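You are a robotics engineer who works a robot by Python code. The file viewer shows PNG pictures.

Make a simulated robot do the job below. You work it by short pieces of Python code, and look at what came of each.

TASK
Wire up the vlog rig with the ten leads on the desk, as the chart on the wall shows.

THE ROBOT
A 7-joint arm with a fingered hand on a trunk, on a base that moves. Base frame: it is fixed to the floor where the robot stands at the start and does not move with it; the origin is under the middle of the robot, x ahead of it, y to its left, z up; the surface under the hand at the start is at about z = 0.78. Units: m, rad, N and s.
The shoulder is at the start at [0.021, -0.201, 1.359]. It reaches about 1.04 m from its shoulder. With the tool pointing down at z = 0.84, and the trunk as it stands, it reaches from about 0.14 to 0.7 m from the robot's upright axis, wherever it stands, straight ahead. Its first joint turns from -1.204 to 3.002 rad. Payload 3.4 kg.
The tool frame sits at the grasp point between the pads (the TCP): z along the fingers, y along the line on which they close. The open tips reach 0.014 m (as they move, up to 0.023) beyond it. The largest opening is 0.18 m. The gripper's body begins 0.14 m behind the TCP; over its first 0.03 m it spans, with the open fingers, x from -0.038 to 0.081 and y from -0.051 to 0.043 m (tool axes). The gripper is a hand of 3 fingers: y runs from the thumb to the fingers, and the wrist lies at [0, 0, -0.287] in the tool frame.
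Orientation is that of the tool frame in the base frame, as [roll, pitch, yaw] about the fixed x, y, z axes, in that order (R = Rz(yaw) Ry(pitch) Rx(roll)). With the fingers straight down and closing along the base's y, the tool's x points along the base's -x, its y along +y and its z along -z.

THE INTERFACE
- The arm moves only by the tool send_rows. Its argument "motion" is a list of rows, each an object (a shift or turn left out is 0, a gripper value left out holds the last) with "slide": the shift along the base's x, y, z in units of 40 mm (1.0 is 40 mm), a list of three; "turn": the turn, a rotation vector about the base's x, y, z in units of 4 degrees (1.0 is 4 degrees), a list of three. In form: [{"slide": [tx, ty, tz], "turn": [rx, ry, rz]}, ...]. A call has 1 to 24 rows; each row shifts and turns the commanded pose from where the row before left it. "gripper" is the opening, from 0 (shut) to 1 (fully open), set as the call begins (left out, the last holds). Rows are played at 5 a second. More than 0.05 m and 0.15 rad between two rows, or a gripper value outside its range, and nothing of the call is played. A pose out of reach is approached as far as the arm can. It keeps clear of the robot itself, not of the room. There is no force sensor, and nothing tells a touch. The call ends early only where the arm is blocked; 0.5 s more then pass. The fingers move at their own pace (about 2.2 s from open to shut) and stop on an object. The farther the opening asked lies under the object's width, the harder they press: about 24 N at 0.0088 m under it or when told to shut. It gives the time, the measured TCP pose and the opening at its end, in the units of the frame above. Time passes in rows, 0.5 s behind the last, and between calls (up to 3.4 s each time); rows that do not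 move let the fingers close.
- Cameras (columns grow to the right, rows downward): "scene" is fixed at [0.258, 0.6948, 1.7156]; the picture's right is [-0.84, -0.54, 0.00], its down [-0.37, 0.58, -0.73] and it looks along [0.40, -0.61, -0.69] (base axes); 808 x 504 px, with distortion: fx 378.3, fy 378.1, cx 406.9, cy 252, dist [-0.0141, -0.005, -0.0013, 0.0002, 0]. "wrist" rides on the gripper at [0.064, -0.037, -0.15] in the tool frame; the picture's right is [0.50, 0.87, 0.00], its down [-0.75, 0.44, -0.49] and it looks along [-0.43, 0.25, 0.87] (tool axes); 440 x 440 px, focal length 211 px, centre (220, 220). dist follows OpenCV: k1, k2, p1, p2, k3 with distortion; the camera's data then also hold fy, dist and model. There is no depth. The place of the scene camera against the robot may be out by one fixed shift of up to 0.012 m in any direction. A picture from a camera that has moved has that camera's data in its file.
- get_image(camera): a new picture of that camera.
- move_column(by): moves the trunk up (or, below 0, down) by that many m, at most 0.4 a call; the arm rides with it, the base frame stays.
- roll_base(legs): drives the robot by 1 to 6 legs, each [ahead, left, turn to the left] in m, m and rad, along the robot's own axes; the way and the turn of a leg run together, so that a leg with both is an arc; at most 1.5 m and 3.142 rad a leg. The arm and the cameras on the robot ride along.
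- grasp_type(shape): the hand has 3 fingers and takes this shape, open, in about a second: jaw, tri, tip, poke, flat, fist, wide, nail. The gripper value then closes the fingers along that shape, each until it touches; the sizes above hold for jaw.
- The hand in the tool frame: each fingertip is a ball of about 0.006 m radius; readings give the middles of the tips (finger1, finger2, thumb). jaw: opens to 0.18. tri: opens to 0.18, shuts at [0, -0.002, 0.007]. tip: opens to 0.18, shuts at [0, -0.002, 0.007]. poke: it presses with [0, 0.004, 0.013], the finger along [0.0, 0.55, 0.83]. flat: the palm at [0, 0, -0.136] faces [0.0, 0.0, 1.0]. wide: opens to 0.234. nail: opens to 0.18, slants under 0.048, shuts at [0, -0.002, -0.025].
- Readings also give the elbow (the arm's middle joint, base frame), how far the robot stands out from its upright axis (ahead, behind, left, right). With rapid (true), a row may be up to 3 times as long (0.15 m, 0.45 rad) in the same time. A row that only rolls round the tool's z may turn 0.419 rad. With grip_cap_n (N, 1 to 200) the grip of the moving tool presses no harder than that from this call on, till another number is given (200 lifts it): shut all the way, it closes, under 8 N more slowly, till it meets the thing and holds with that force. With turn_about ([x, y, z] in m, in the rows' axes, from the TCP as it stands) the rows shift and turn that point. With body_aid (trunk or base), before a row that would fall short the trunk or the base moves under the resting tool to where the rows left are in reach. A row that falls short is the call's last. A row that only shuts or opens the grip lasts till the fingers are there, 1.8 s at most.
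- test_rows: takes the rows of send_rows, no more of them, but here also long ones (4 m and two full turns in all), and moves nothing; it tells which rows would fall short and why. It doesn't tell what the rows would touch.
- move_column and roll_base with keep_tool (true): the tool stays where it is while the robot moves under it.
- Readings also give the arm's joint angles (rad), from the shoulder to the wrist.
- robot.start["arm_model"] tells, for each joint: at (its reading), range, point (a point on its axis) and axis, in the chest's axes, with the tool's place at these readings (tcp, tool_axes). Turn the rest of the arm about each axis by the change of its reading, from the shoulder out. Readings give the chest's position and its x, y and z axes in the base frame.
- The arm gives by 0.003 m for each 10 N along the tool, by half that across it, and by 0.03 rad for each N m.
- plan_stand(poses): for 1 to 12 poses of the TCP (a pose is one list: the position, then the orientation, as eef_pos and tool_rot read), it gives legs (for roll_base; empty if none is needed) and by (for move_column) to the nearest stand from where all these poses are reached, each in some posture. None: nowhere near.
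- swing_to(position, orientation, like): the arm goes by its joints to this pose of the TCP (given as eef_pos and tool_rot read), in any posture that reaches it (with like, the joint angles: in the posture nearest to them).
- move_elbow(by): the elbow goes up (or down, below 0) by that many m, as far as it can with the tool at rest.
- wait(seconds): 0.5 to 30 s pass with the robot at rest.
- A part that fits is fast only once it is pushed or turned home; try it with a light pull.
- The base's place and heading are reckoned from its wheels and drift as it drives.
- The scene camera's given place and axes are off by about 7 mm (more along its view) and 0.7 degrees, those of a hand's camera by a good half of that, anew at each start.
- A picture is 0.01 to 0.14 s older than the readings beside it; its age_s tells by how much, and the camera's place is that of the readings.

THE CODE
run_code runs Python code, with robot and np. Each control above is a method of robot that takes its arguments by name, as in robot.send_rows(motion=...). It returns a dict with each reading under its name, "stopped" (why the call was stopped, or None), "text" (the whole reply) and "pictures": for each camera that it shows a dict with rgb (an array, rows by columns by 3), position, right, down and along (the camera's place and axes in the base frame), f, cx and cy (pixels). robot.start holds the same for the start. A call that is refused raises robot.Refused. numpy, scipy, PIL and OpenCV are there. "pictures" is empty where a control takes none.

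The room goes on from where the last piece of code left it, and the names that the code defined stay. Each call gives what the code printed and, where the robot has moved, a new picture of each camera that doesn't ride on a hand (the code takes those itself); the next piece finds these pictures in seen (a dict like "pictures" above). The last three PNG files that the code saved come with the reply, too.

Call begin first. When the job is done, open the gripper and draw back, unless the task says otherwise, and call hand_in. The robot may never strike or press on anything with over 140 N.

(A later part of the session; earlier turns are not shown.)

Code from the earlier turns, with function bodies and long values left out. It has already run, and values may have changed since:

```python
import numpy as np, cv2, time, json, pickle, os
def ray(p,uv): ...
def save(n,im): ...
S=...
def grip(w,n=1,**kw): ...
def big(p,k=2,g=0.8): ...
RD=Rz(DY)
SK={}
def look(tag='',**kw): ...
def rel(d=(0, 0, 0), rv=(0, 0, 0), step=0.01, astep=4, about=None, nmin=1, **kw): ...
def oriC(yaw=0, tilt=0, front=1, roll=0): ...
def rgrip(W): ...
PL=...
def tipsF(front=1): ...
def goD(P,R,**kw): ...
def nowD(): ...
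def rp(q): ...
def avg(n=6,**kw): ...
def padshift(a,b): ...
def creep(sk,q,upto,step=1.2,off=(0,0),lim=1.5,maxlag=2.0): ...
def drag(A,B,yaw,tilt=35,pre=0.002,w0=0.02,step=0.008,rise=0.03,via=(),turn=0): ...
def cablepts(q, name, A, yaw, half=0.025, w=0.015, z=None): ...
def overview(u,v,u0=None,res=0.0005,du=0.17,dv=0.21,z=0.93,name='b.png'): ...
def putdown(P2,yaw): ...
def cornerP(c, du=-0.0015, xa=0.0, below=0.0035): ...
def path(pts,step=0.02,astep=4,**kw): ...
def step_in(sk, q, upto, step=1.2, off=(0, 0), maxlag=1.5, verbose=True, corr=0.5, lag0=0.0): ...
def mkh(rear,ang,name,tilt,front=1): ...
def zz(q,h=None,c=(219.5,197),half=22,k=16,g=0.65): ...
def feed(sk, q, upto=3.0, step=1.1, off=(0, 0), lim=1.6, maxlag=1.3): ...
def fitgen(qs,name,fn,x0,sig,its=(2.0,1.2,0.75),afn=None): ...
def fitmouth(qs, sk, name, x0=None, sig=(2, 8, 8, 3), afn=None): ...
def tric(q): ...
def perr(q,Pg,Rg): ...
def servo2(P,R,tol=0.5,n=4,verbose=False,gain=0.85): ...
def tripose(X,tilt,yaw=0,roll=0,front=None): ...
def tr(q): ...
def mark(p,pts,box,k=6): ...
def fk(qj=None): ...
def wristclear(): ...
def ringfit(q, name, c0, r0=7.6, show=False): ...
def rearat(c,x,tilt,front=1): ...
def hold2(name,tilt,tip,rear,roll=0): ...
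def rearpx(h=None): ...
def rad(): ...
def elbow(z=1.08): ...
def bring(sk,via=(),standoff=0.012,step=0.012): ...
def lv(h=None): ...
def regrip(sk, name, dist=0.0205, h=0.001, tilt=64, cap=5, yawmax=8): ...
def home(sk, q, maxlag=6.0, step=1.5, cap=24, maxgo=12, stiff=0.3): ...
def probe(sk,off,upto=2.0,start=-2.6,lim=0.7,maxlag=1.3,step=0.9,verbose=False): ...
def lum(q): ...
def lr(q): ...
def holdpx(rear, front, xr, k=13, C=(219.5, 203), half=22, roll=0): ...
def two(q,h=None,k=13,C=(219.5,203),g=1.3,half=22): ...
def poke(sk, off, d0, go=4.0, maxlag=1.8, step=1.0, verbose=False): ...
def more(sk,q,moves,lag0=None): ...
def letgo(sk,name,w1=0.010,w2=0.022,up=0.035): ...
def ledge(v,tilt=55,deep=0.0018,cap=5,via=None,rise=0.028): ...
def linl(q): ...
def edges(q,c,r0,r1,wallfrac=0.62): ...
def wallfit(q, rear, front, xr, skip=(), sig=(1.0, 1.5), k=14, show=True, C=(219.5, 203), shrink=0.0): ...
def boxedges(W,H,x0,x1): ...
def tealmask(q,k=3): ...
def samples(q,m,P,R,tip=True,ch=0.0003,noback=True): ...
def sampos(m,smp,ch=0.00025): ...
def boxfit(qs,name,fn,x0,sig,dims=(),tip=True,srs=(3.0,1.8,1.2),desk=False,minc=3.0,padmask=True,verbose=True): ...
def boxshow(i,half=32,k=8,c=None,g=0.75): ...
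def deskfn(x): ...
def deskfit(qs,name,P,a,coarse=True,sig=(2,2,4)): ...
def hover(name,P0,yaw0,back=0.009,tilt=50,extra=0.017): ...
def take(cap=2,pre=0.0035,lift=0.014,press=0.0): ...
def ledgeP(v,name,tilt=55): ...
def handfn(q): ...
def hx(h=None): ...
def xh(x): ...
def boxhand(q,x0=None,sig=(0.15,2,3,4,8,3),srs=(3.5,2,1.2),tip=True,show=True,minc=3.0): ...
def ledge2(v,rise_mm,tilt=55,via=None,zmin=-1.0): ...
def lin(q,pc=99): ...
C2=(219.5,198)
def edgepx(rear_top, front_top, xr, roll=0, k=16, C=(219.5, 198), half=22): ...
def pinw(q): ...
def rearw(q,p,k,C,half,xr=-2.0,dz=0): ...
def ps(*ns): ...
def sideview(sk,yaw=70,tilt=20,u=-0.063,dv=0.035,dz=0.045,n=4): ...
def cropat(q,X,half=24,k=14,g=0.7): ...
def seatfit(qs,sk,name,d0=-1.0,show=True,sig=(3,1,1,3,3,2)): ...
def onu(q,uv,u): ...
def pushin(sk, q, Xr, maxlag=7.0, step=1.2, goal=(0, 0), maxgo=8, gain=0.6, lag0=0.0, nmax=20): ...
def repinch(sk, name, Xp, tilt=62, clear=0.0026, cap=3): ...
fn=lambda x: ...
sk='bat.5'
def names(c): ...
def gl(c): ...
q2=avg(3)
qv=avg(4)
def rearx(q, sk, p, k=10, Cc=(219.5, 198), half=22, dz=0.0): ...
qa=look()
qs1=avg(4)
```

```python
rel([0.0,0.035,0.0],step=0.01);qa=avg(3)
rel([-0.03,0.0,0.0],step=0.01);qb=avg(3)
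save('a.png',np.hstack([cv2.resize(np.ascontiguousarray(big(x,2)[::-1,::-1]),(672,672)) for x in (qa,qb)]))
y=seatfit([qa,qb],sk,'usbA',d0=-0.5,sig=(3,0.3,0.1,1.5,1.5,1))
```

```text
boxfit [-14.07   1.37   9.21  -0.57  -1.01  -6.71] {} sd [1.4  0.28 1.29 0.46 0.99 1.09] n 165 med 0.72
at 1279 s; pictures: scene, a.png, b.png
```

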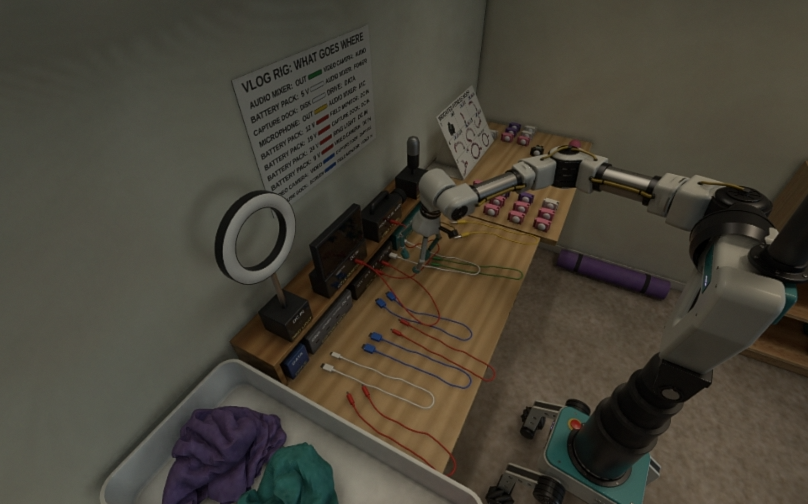

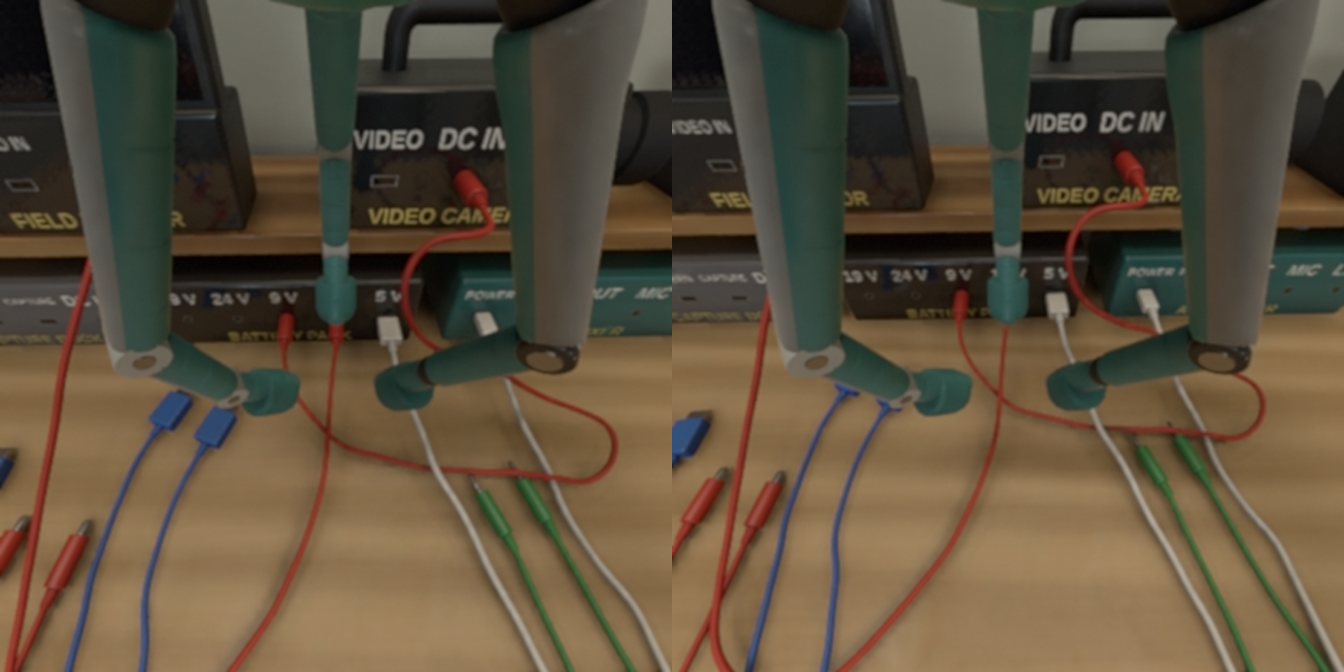

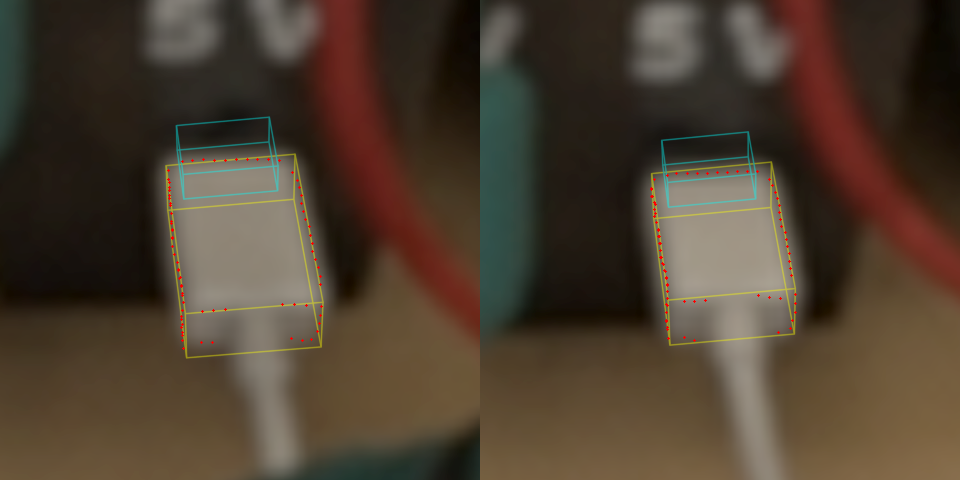

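```python
code='''
def seatfit(qs,sk,name,d0=-1.0,show=True,dz=0.0):
    Ps=SK[sk]
    fn=lambda x:(Ps+np.array([x[0],x[1],dz])/1000,np.array([x[2],x[3],0]))
    y=boxfit(qs,name,fn,(d0,0,0,1),(4,1,2,2),srs=(3,2,1.2),tip=False,verbose=True)
    if show: save('b.png',np.hstack([boxshow(i,24,10) for i in range(len(S.obs))]))
    return y
'''
open('lib15.py','w').write(code);exec(code)
for x in (qa,qb): seatfit([x],sk,'usbA',show=False);seatfit([x],'mix.POWER','usbC',show=False)
y=seatfit([qa,qb],sk,'usbA')
save('a.png',np.hstack([cropat(qa,SK[sk]+[-0.008,0,0],g=0.5),cropat(qb,SK['mix.POWER']+[-0.008,0,0],g=0.5)]))
```

```text
boxfit [-4.39 -0.59  1.23  2.31] {} sd [0.2  0.15 0.67 1.03] n 81 med 0.76
 boxfit [-0.26 -0.1   0.3   1.2 ] {} sd [0.22 0.24 1.08 1.53] n 50 med 0.67
 boxfit [-3.88 -0.67  1.21  2.4 ] {} sd [0.21 0.17 0.65 0.86] n 83 med 0.61
 boxfit [-0.21 -0.48 -1.43  2.1 ] {} sd [0.26 0.28 1.15 1.38] n 53 med 0.72
 boxfit [-4.19 -0.63  1.16  2.16] {} sd [0.19 0.12 0.5  0.73] n 158 med 0.76
at 1279 s; pictures: b.png, a.png
```

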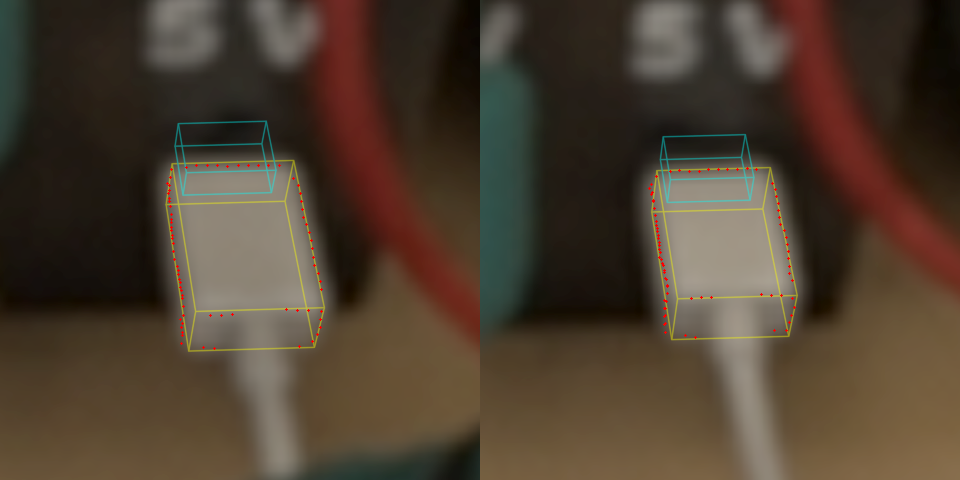

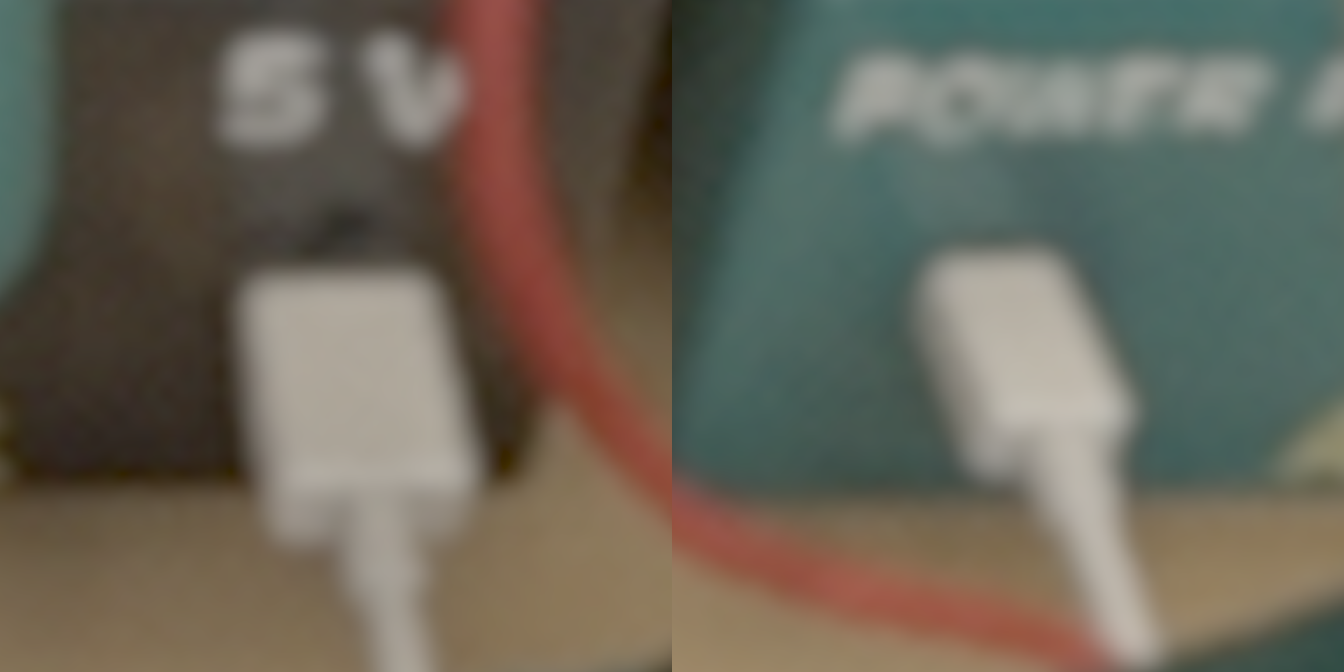

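```python
code='''
def finish(sk,name,d,dy=0.0,dz=0.0,back=6.0,cap=24,maxlag=7.0,tilt=62,goalz=None):
    m=PL[name];Xp=SK[sk]+np.array([d-m['L']*1000+back,dy,dz])/1000
    q=repinch(sk,name,Xp,tilt=tilt);qo=look();wg=2*rgrip(m['W'])-0.012
    grip(max(wg-0.009,0),n=6,grip_cap_n=3);grip(max(wg-0.009,0),n=3,grip_cap_n=cap);q2=avg(3);print(' ',perr(q2,*S.Pg)[0],tipsF(),S.r['width'])
    Ps=SK[sk];fn=lambda x:(Ps+np.array([d,x[0],x[1]])/1000,np.array(x[2:5]))
    y=boxfit([q2],name,fn,(0,0,0,1,0),(0.4,0.4,3,3,2),srs=(2,1.2),tip=False)
    m_,P,R=S.geo;S.Xr=P-R[:,0]*m['L'];print('  rear',((S.Xr-Ps)*1000).round(2));S.q2=q2
    save('a.png',np.hstack([zz(qo,None,c=C2,k=10,half=24),zz(q2,None,c=C2,k=10,half=24),boxshow(0,24,10,c=C2)]))
    return y
'''
open('lib15.py','a').write(code);exec(code)
elbow();rel([0,-0.035,-0.02],(0,-25,0),step=0.012)
y=finish(sk,'usbA',-4.2,dy=-0.9,dz=0.0)
```

```text
at (array([-0.09, -0.67, -0.17]), array([ 0.01, -0.1 ,  0.23])) [[-10.2, -16.5, 8.3], [20.1, 0.2, 7.5], [-9.9, 17.6, 7.1]]
  [-0.46  0.27 -0.65] [[-5.9, -13.8, 8.0], [4.7, 0.4, 3.8], [-6.5, 11.6, 6.6]] 0.0135
 boxfit [-0.04  2.42  1.12  1.14 -0.44] {} sd [0.26 0.1  0.77 0.39 1.03] n 67 med 0.75
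  rear [-29.19  -0.53   1.92]
at 1291 s; pictures: scene, a.png
```

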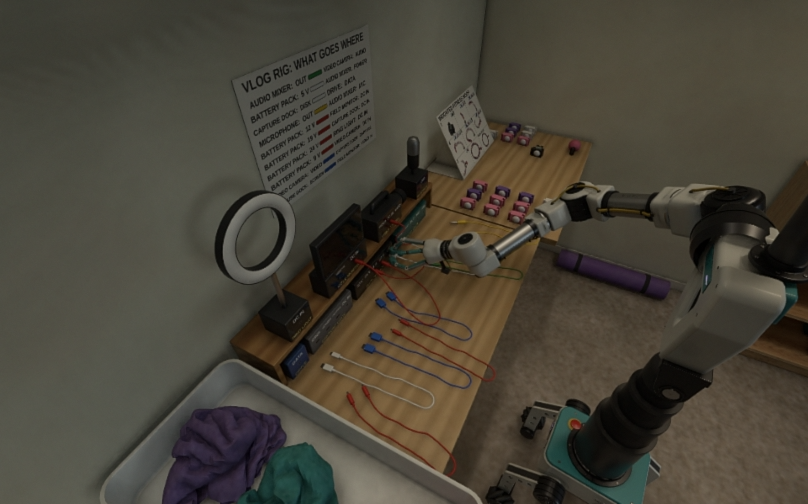

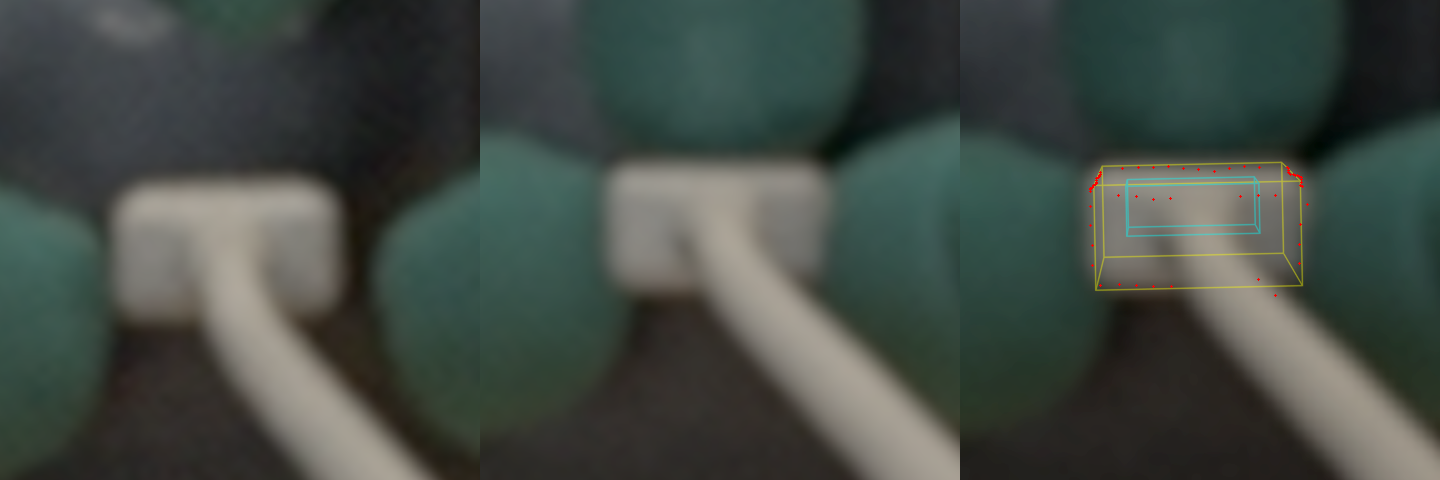

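```python
code='''
def refit(sk,d,y0=(0,0,0,1,0),n=3):
    q=avg(n);m=PL[S.name];Ps=SK[sk];fn=lambda x:(Ps+np.array([d,x[0],x[1]])/1000,np.array(x[2:5]))
    y=boxfit([q],S.name,fn,y0,(1,1,3,3,2),srs=(3,2,1.2),tip=False);m_,P,R=S.geo;S.Xr=P-R[:,0]*m['L'];print('  rear',((S.Xr-Ps)*1000).round(2));S.q2=q
    return q,y
'''
open('lib15.py','a').write(code);exec(code)
rel([0,0.0003,-0.0016]);q2,y=refit(sk,-4.5,(0,1,1,1,0));im1=boxshow(0,24,10,c=C2)
q=pushin(sk,q2,S.Xr,maxlag=7.0,goal=(0.0,0.6),maxgo=9)
save('a.png',np.hstack([im1,zz(q2,None,c=C2,k=10,half=24),zz(q,None,c=C2,k=10,half=24)]));print(tipsF())
```

```text
boxfit [-0.15  1.56  0.79 -1.95  0.84] {} sd [0.73 0.07 1.74 0.29 0.66] n 65 med 0.25
  rear [-29.48  -0.49   2.41]
   rear [-29.37  -0.12   1.03] lag 1.09 adv 0.11 [-0.14 -0.16  0.99] 0.0142 15
   rear [-29.26  -0.04   0.88] lag 2.18 adv 0.11 [-0.17 -0.32  0.98] 0.0138 15
   rear [-28.93   0.05   0.69] lag 3.05 adv 0.33 [-0.23 -0.33  0.97] 0.0141 15
   rear [-28.67  -0.13   0.51] lag 3.99 adv 0.26 [-0.39 -0.43  0.96] 0.0144 14
   rear [-27.56  -0.17   0.28] lag 4.08 adv 1.11 [-0.41 -1.04  0.97] 0.0141 13
   rear [-26.87  -0.08   0.19] lag 4.59 adv 0.69 [-0.6  -1.34  0.96] 0.0148 11
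   rear [-26.38  -0.1   -0.02] lag 5.29 adv 0.49 [-0.6  -1.42  0.95] 0.0149 14
   rear [-24.81  -0.13   0.03] lag 4.93 adv 1.56 [-0.49 -1.43  0.95] 0.0148 14
   rear [-22.6    0.03   0.52] lag 3.92 adv 2.21 [-0.4  -1.27  0.97] 0.0148 14
   SNAP
[[-5.5, -11.9, 7.4], [2.1, -0.3, 3.6], [-7.1, 12.3, 6.7]]
at 1296 s; pictures: scene, a.png
```

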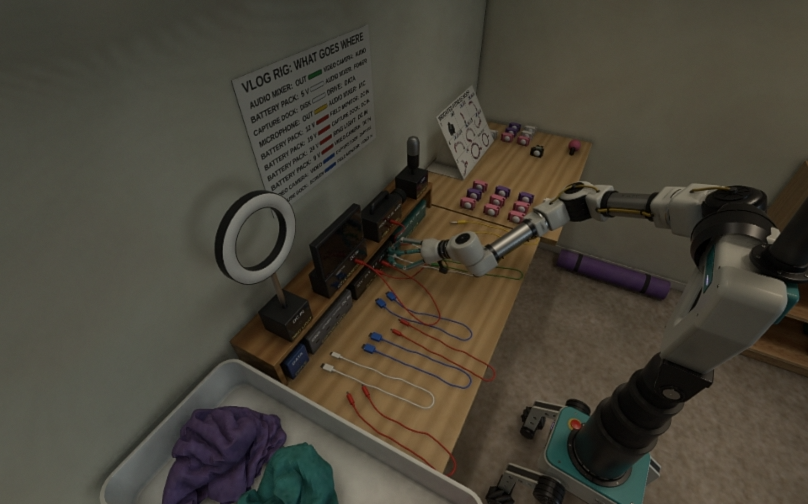

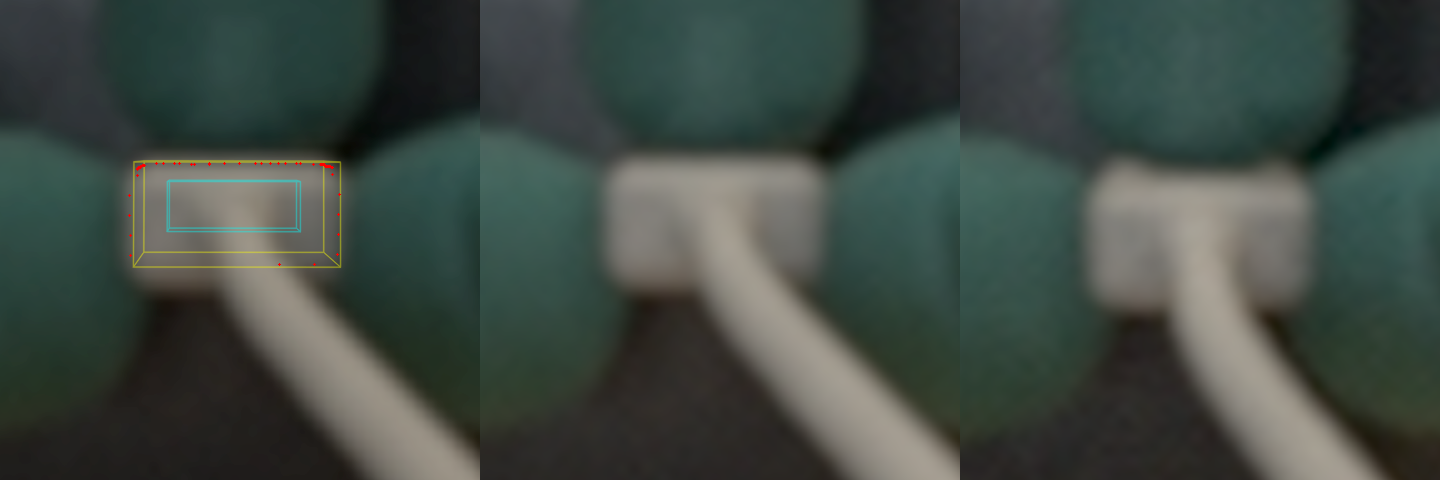

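```python
code='''
def checkview(sk,dv=0.04,tilt=12,u=-0.095,dz=0.07,w=0.045):
    grip(w,n=1,grip_cap_n=5);goD(SK[sk]+[u,dv,dz],oriC(0,tilt,1),step=0.015);return avg(3)
'''
open('lib15.py','a').write(code);exec(code)
q=more(sk,q,[(1.0,0,0.5),(1.0,0,0.3)])
letgo(sk,'usbA',w1=0.005,w2=0.012,up=0.01);rel([-0.04,0.02,0.01],step=0.012)
qa=checkview(sk,0.045)
y=seatfit([qa],sk,'usbA')
save('a.png',np.hstack([cv2.resize(np.ascontiguousarray(big(qa,2)[::-1,::-1]),(672,672)),cropat(qa,SK[sk]+[-0.008,0,0],g=0.5)]))
```

```text
push [-13.18   0.24   5.02] lag 4.61 adv 0.31 [[-5.5, -11.9, 7.4], [2.1, -0.3, 3.6], [-7.1, 12.3, 6.7]] 13
   push [-12.67   0.17   5.29] lag 5.10 adv 0.51 [[-6.4, -12.7, 7.8], [2.1, -0.3, 3.6], [-7.1, 12.3, 6.7]] 13
 boxfit [ 0.32 -0.6  -0.11  4.02] {} sd [0.21 0.15 0.75 1.16] n 81 med 0.74
at 1308 s; pictures: scene, b.png, a.png
```

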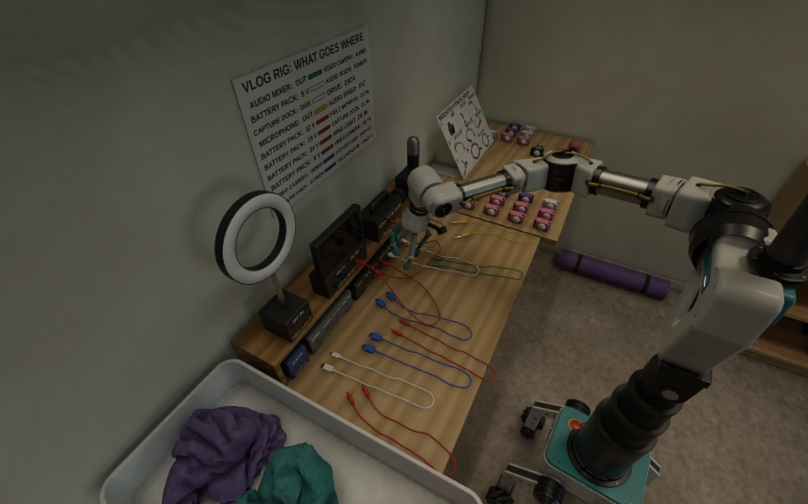

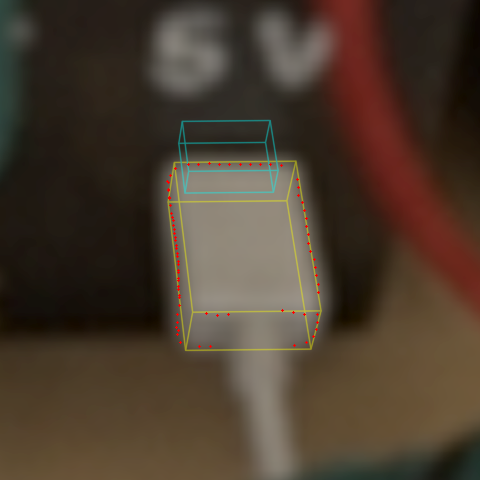

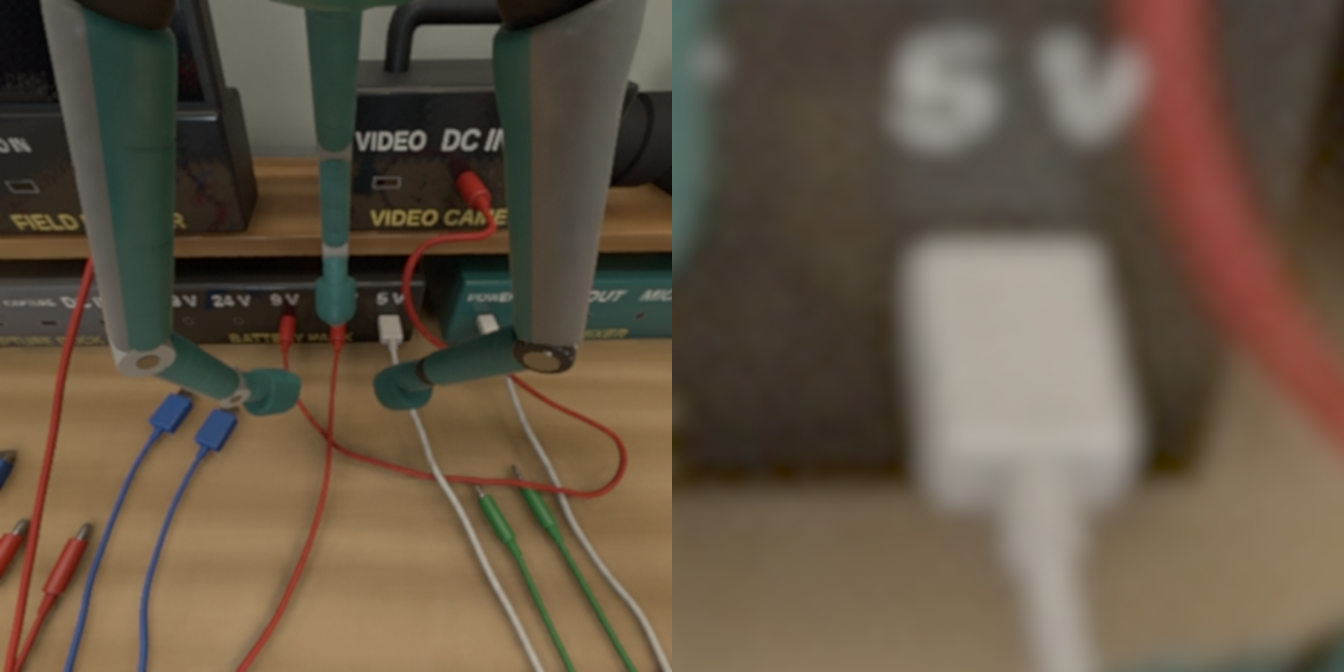

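```python
rel([-0.04,0,0.04],step=0.015)
overview(0.63,-0.27)
save('a.png',np.ascontiguousarray(big(S.q,2)[::-1,::-1]))
```

```text
at 1313 s; pictures: scene, b.png, a.png
```

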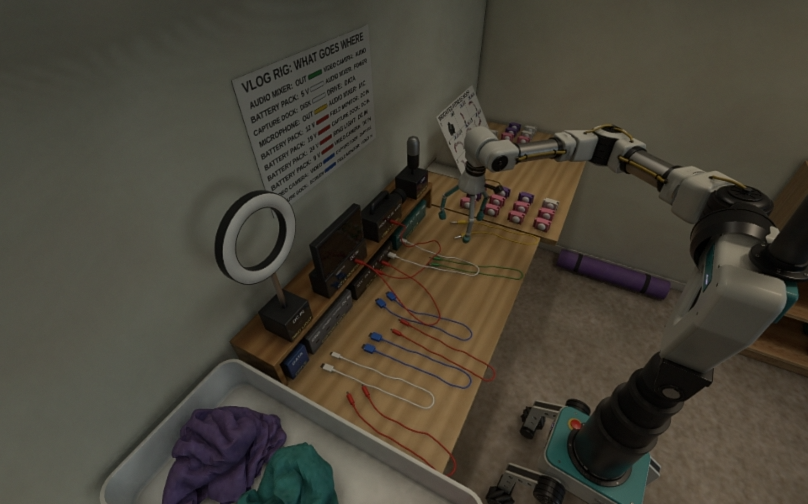

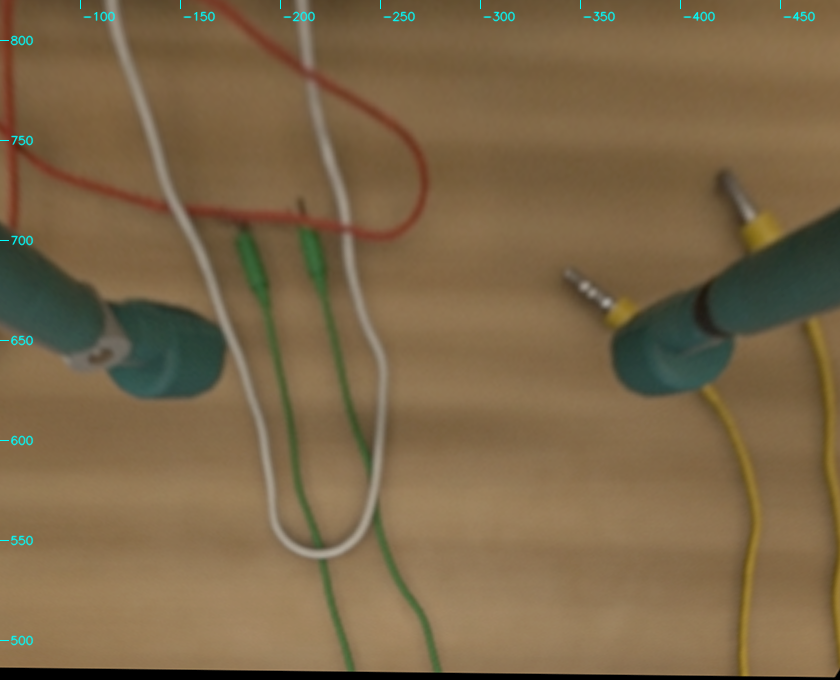

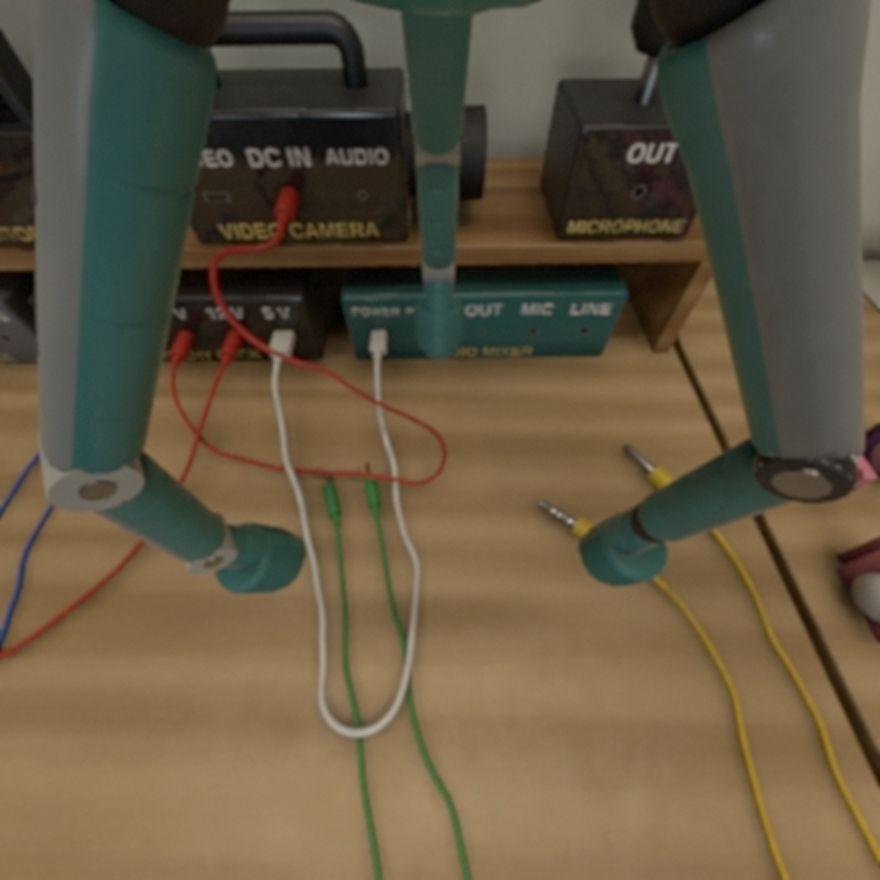

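```python
elbow()
drag((0.628,-0.2515),(0.645,-0.305),0,w0=0.016)
overview(0.62,-0.24)
```

```text
pressed [-0.1 -1.1  1.1] [[-2.2, -4.3, 6.4], [4.2, -0.6, 7.8], [-2.7, 3.3, 7.4]]
 end z 1.0
at 1331 s; pictures: scene, b.png
```

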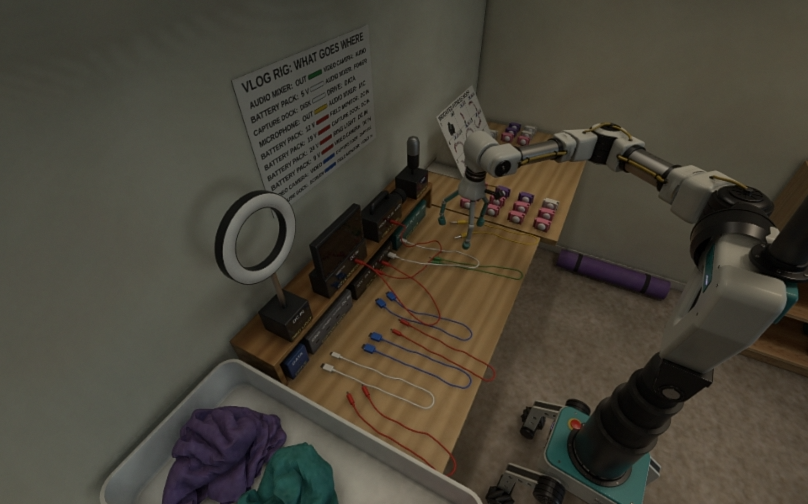

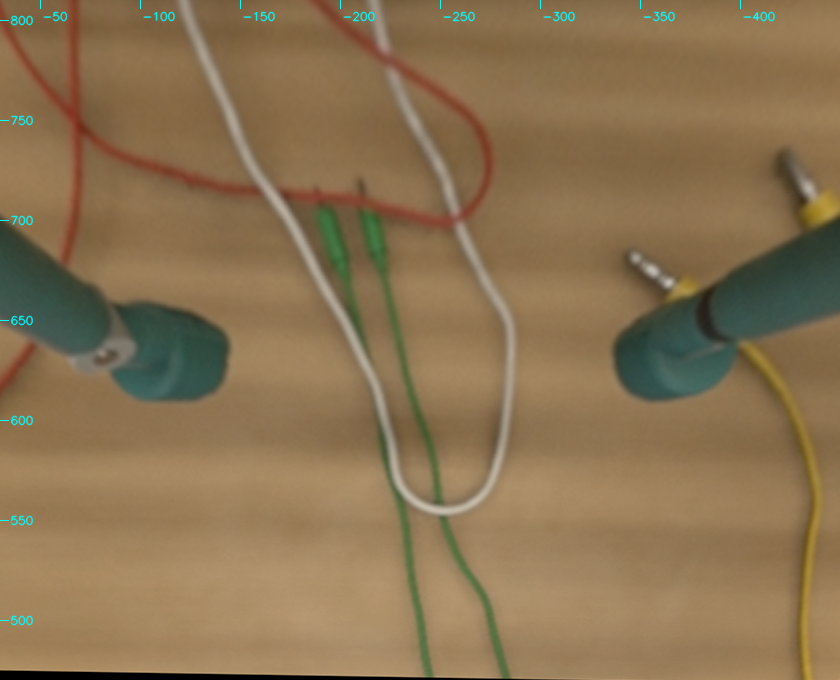

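```python
elbow()
drag((0.648,-0.2258),(0.622,-0.256),12,w0=0.013,tilt=28)
overview(0.62,-0.24)
```

```text
pressed [-0.5 -0.5  0.6] [[-3.1, -4.7, 7.2], [5.2, -0.7, 7.1], [-2.1, 2.4, 6.6]]
 end z -0.3
at 1348 s; pictures: scene, b.png
```

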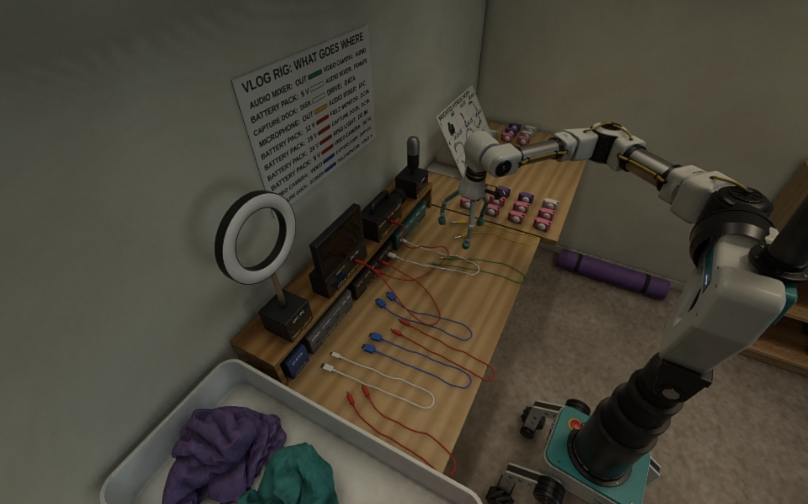

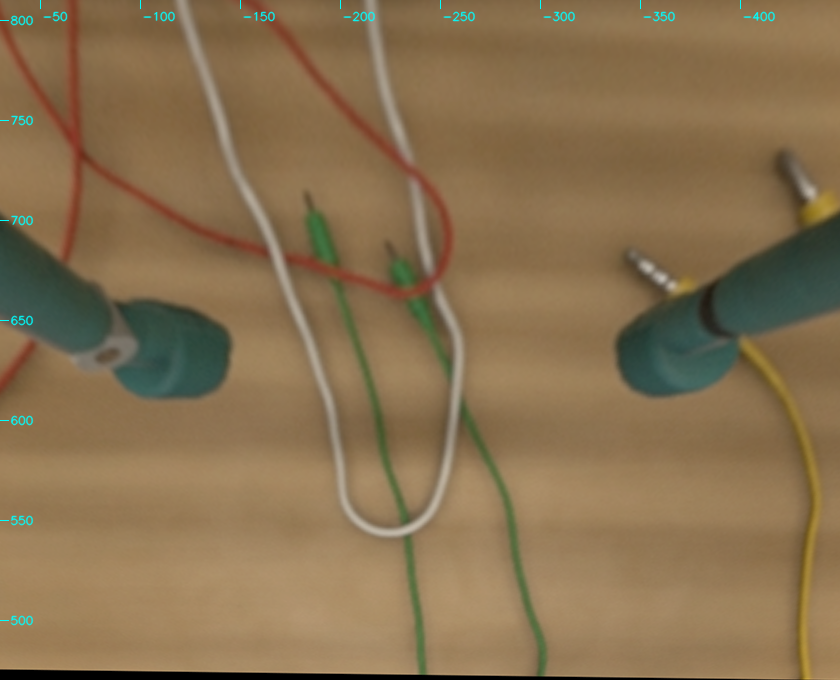

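```python
elbow()
drag((0.565,-0.2815),(0.475,-0.375),20,w0=0.014,tilt=28,via=[(0.51,-0.315)])
overview(0.56,-0.27)
```

```text
pressed [ 0.8 -0.9  2. ] [[-2.2, -5.0, 7.7], [4.9, -0.4, 6.3], [-2.3, 3.5, 6.9]]
 end z 0.2
at 1368 s; pictures: scene, b.png
```

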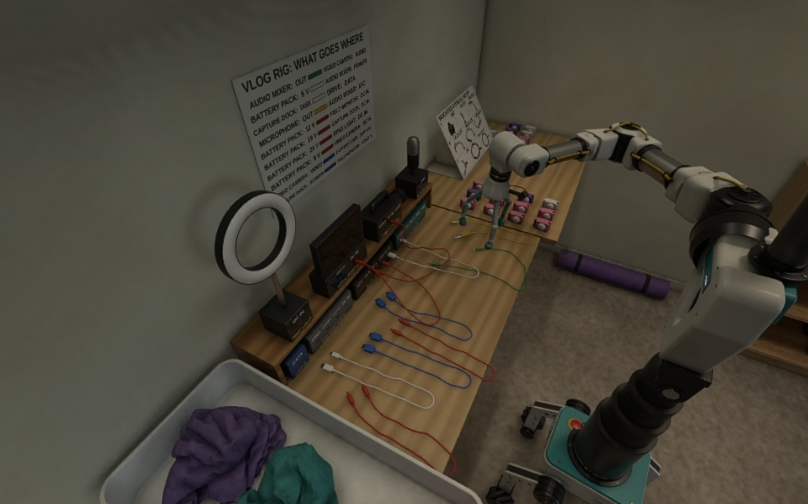

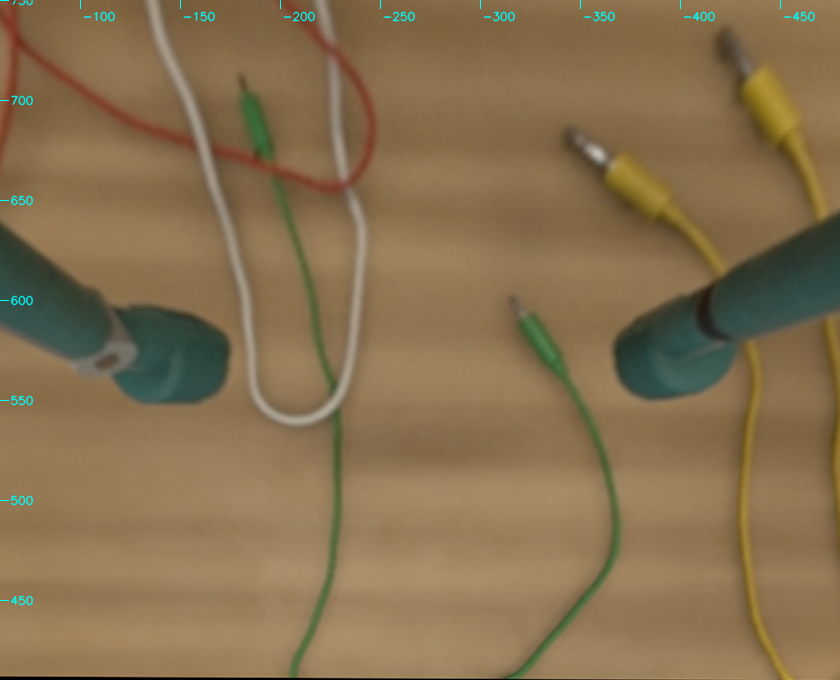

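```python
elbow()
q1,q2=hover('green',(0.591,-0.3215),35,back=0.008,tilt=50,extra=0.014)
print(wristclear())
```

```text
plug [ 590.3 -322.6  786.3] [34.9  0.   0. ]
(172, 0.18)
at 1374 s; pictures: scene, a.png
```

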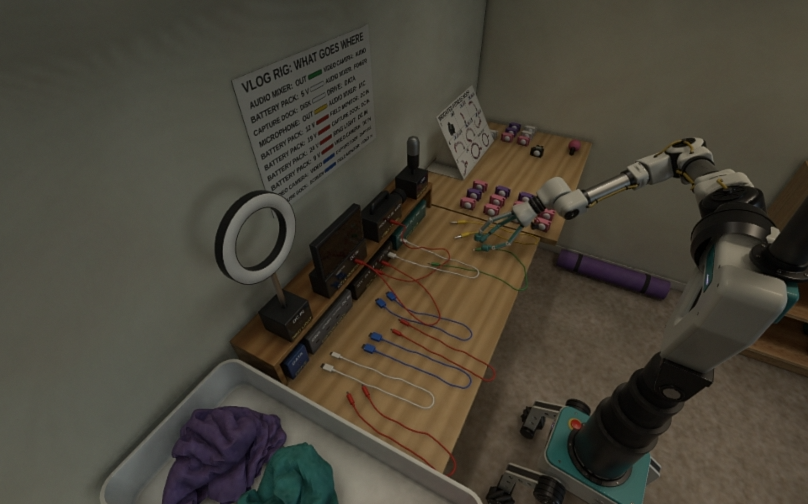

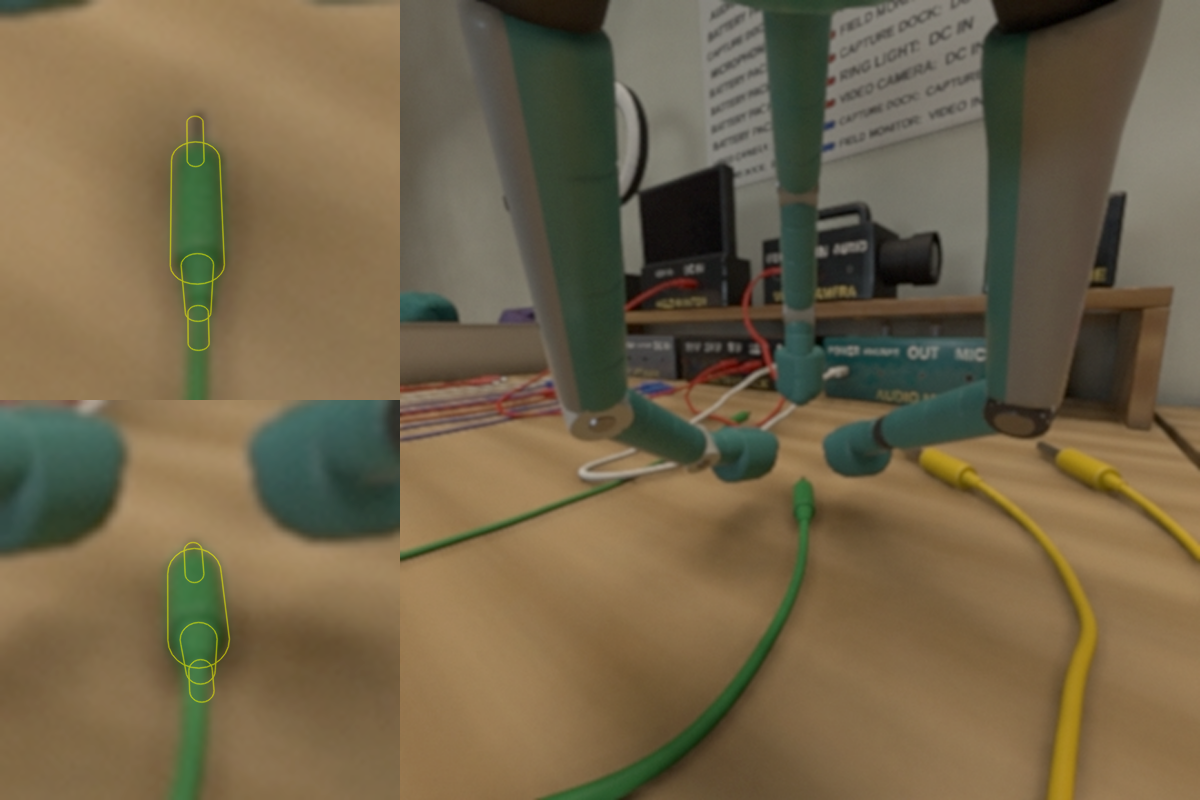

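```python
qd=take(cap=2,pre=0.004)
```

```text
shut [ 0.3 -0.6 -0.9] 0.0134 [[-4.8, -9.6, 7.3], [9.0, -0.9, 6.5], [-5.6, 9.7, 6.5]]
 lifted [ 0.2 -0.4 12.3] 0.0133 [[-6.7, -9.8, 7.1], [9.0, -0.9, 6.5], [-6.6, 11.0, 5.2]]
 on desk tip [ 27.2   -3.04 -10.85] rear [-10.44   2.18 -10.78] ang [-7.89 -0.11  0.08] [-2.1 -4.   0. ]
 shift [-1.03 -0.9   0.97]
at 1381 s; pictures: scene, b.png
```

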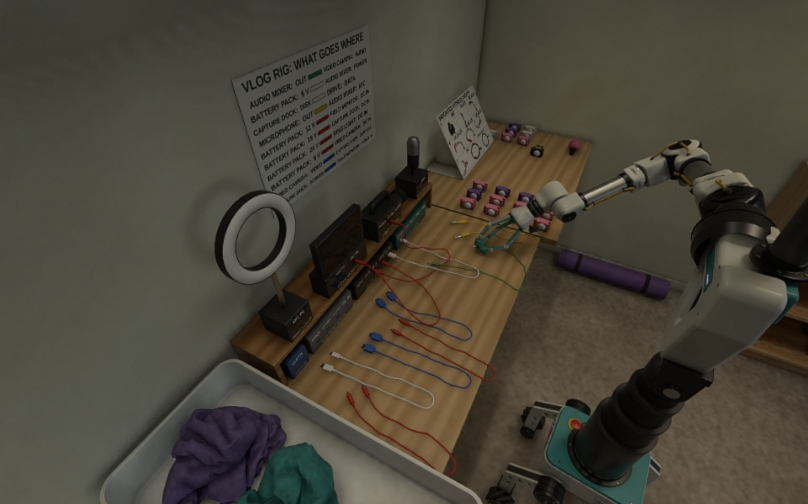

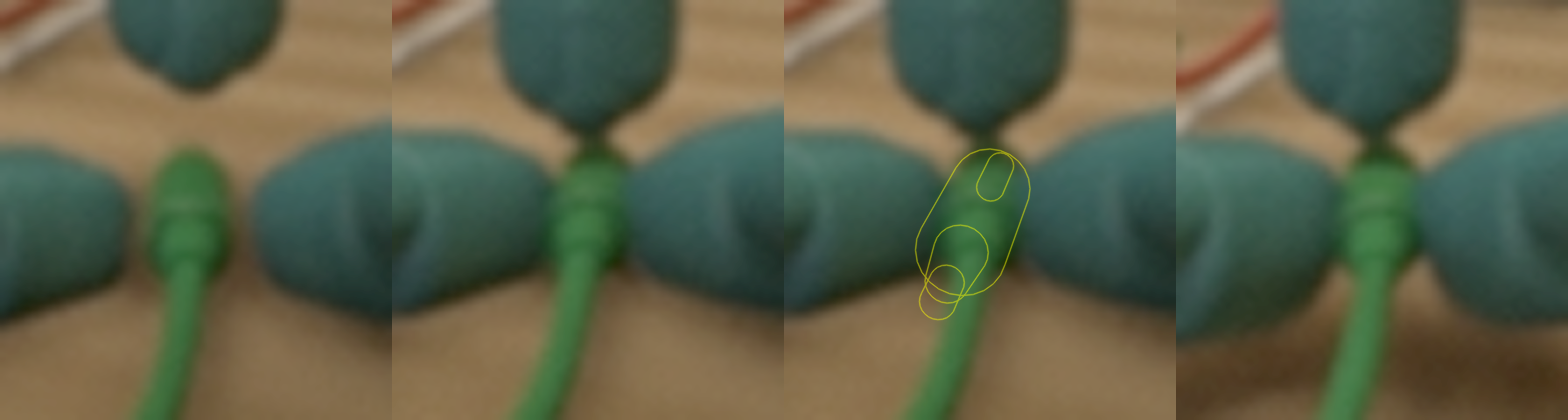

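```python
hold2('green',50,(30.8,0,-11.5),(-7.2,0,-11.5))
P,R=nowD()
qv=ledge(-0.318,deep=0.0022,via=[(P+[0.02,0,0.03],oriC(25,50,1)),(np.array([0.70,-0.32,0.885]),oriC(5,53,1))])
```

```text
L [-0.07 -0.7   8.36] [[-5.3, -10.2, 7.4], [7.2, -0.3, 5.7], [-4.8, 9.7, 6.9]] 0.0097 16
  L [-1.31 -1.17  1.82] [[-4.1, -9.5, 7.3], [8.9, 1.0, 5.8], [-4.8, 9.7, 6.9]] 0.0098 16
  L [-1.01 -1.06 -1.44] [[-4.6, -10.8, 7.0], [12.4, -0.2, 7.6], [-6.6, 11.7, 7.2]] 0.014 15
  L [-0.74 -1.04 -1.6 ] [[-3.7, -9.2, 7.2], [11.9, 0.3, 7.6], [-5.2, 8.9, 5.4]] 0.0111 14
   [[-4.8, -8.4, 7.4], [10.5, 0.8, 6.0], [-5.3, 10.3, 6.6]] 0.0101
at 1394 s; pictures: scene, a.png, b.png
```

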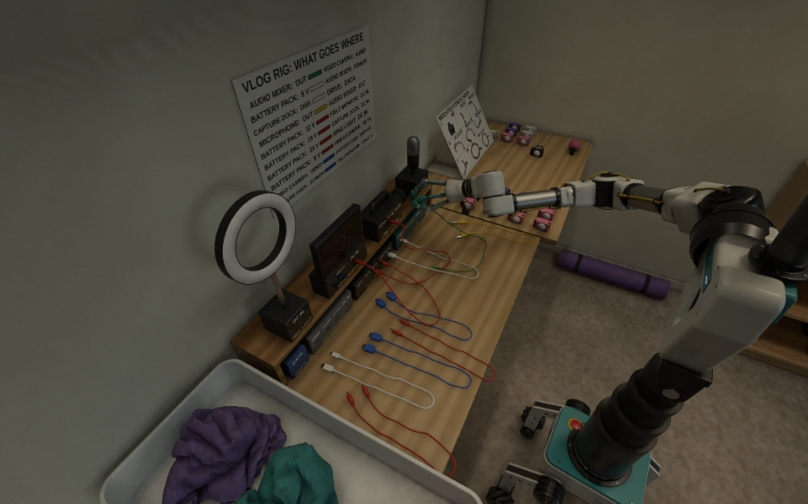

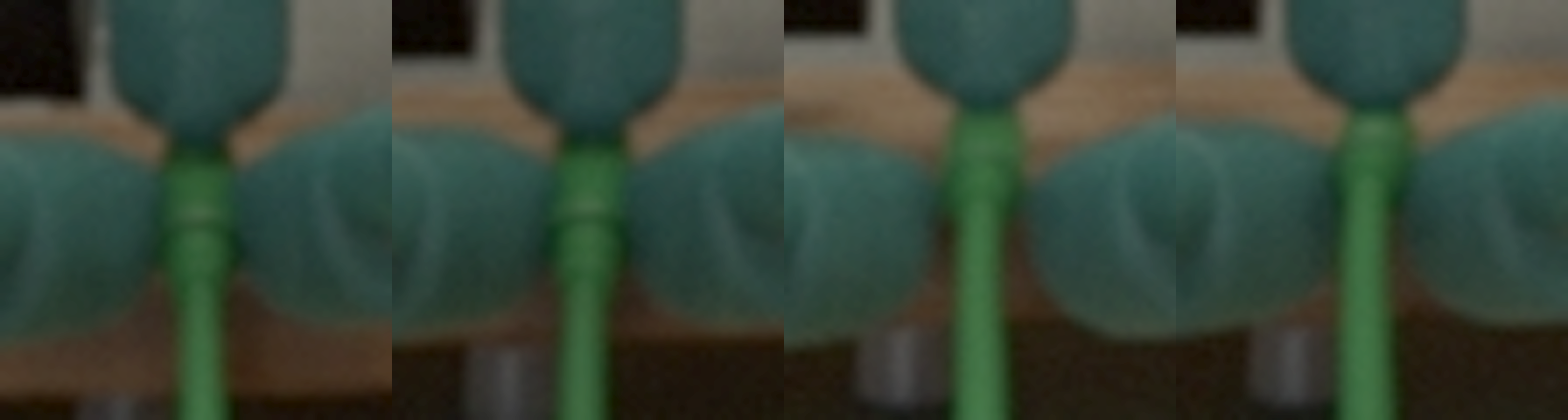

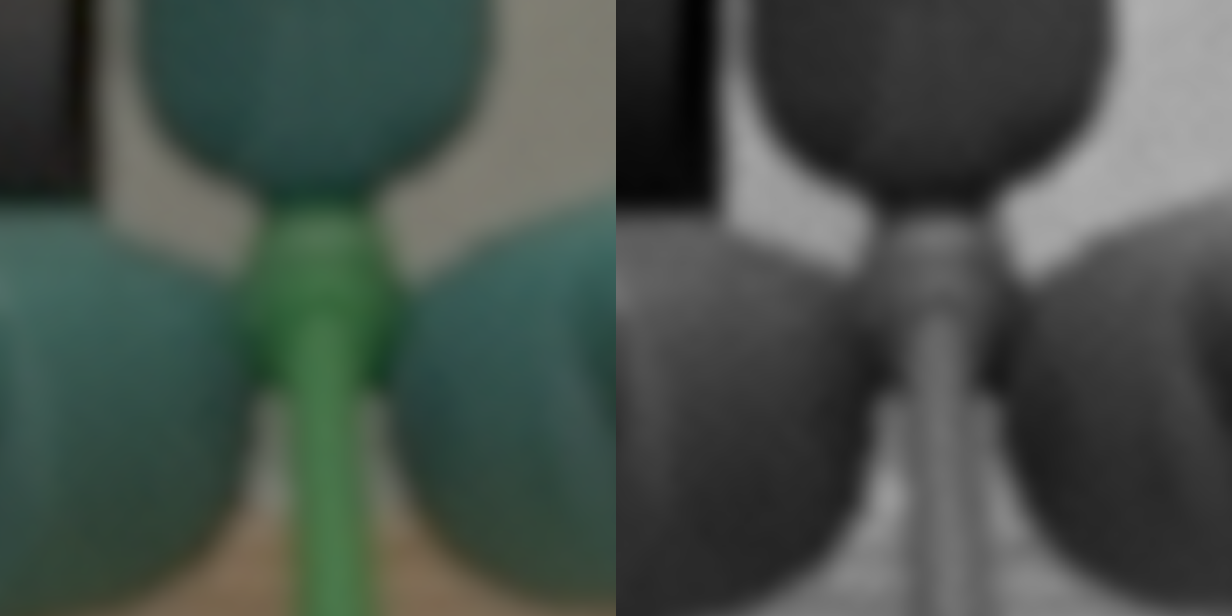

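```python
wallfit(qv,(326,318),(322,258),-5.5)
```

```text
wallfit rear [318. 307.] front [321. 259.] n 16 in 16 sd [0.19 0.73 0.07 0.19]
   tip [32.42 -1.2  -1.72] rear [-5.5  -0.64 -4.18] ang [-0.84  3.71  0.  ]
at 1394 s; pictures: b.png
```

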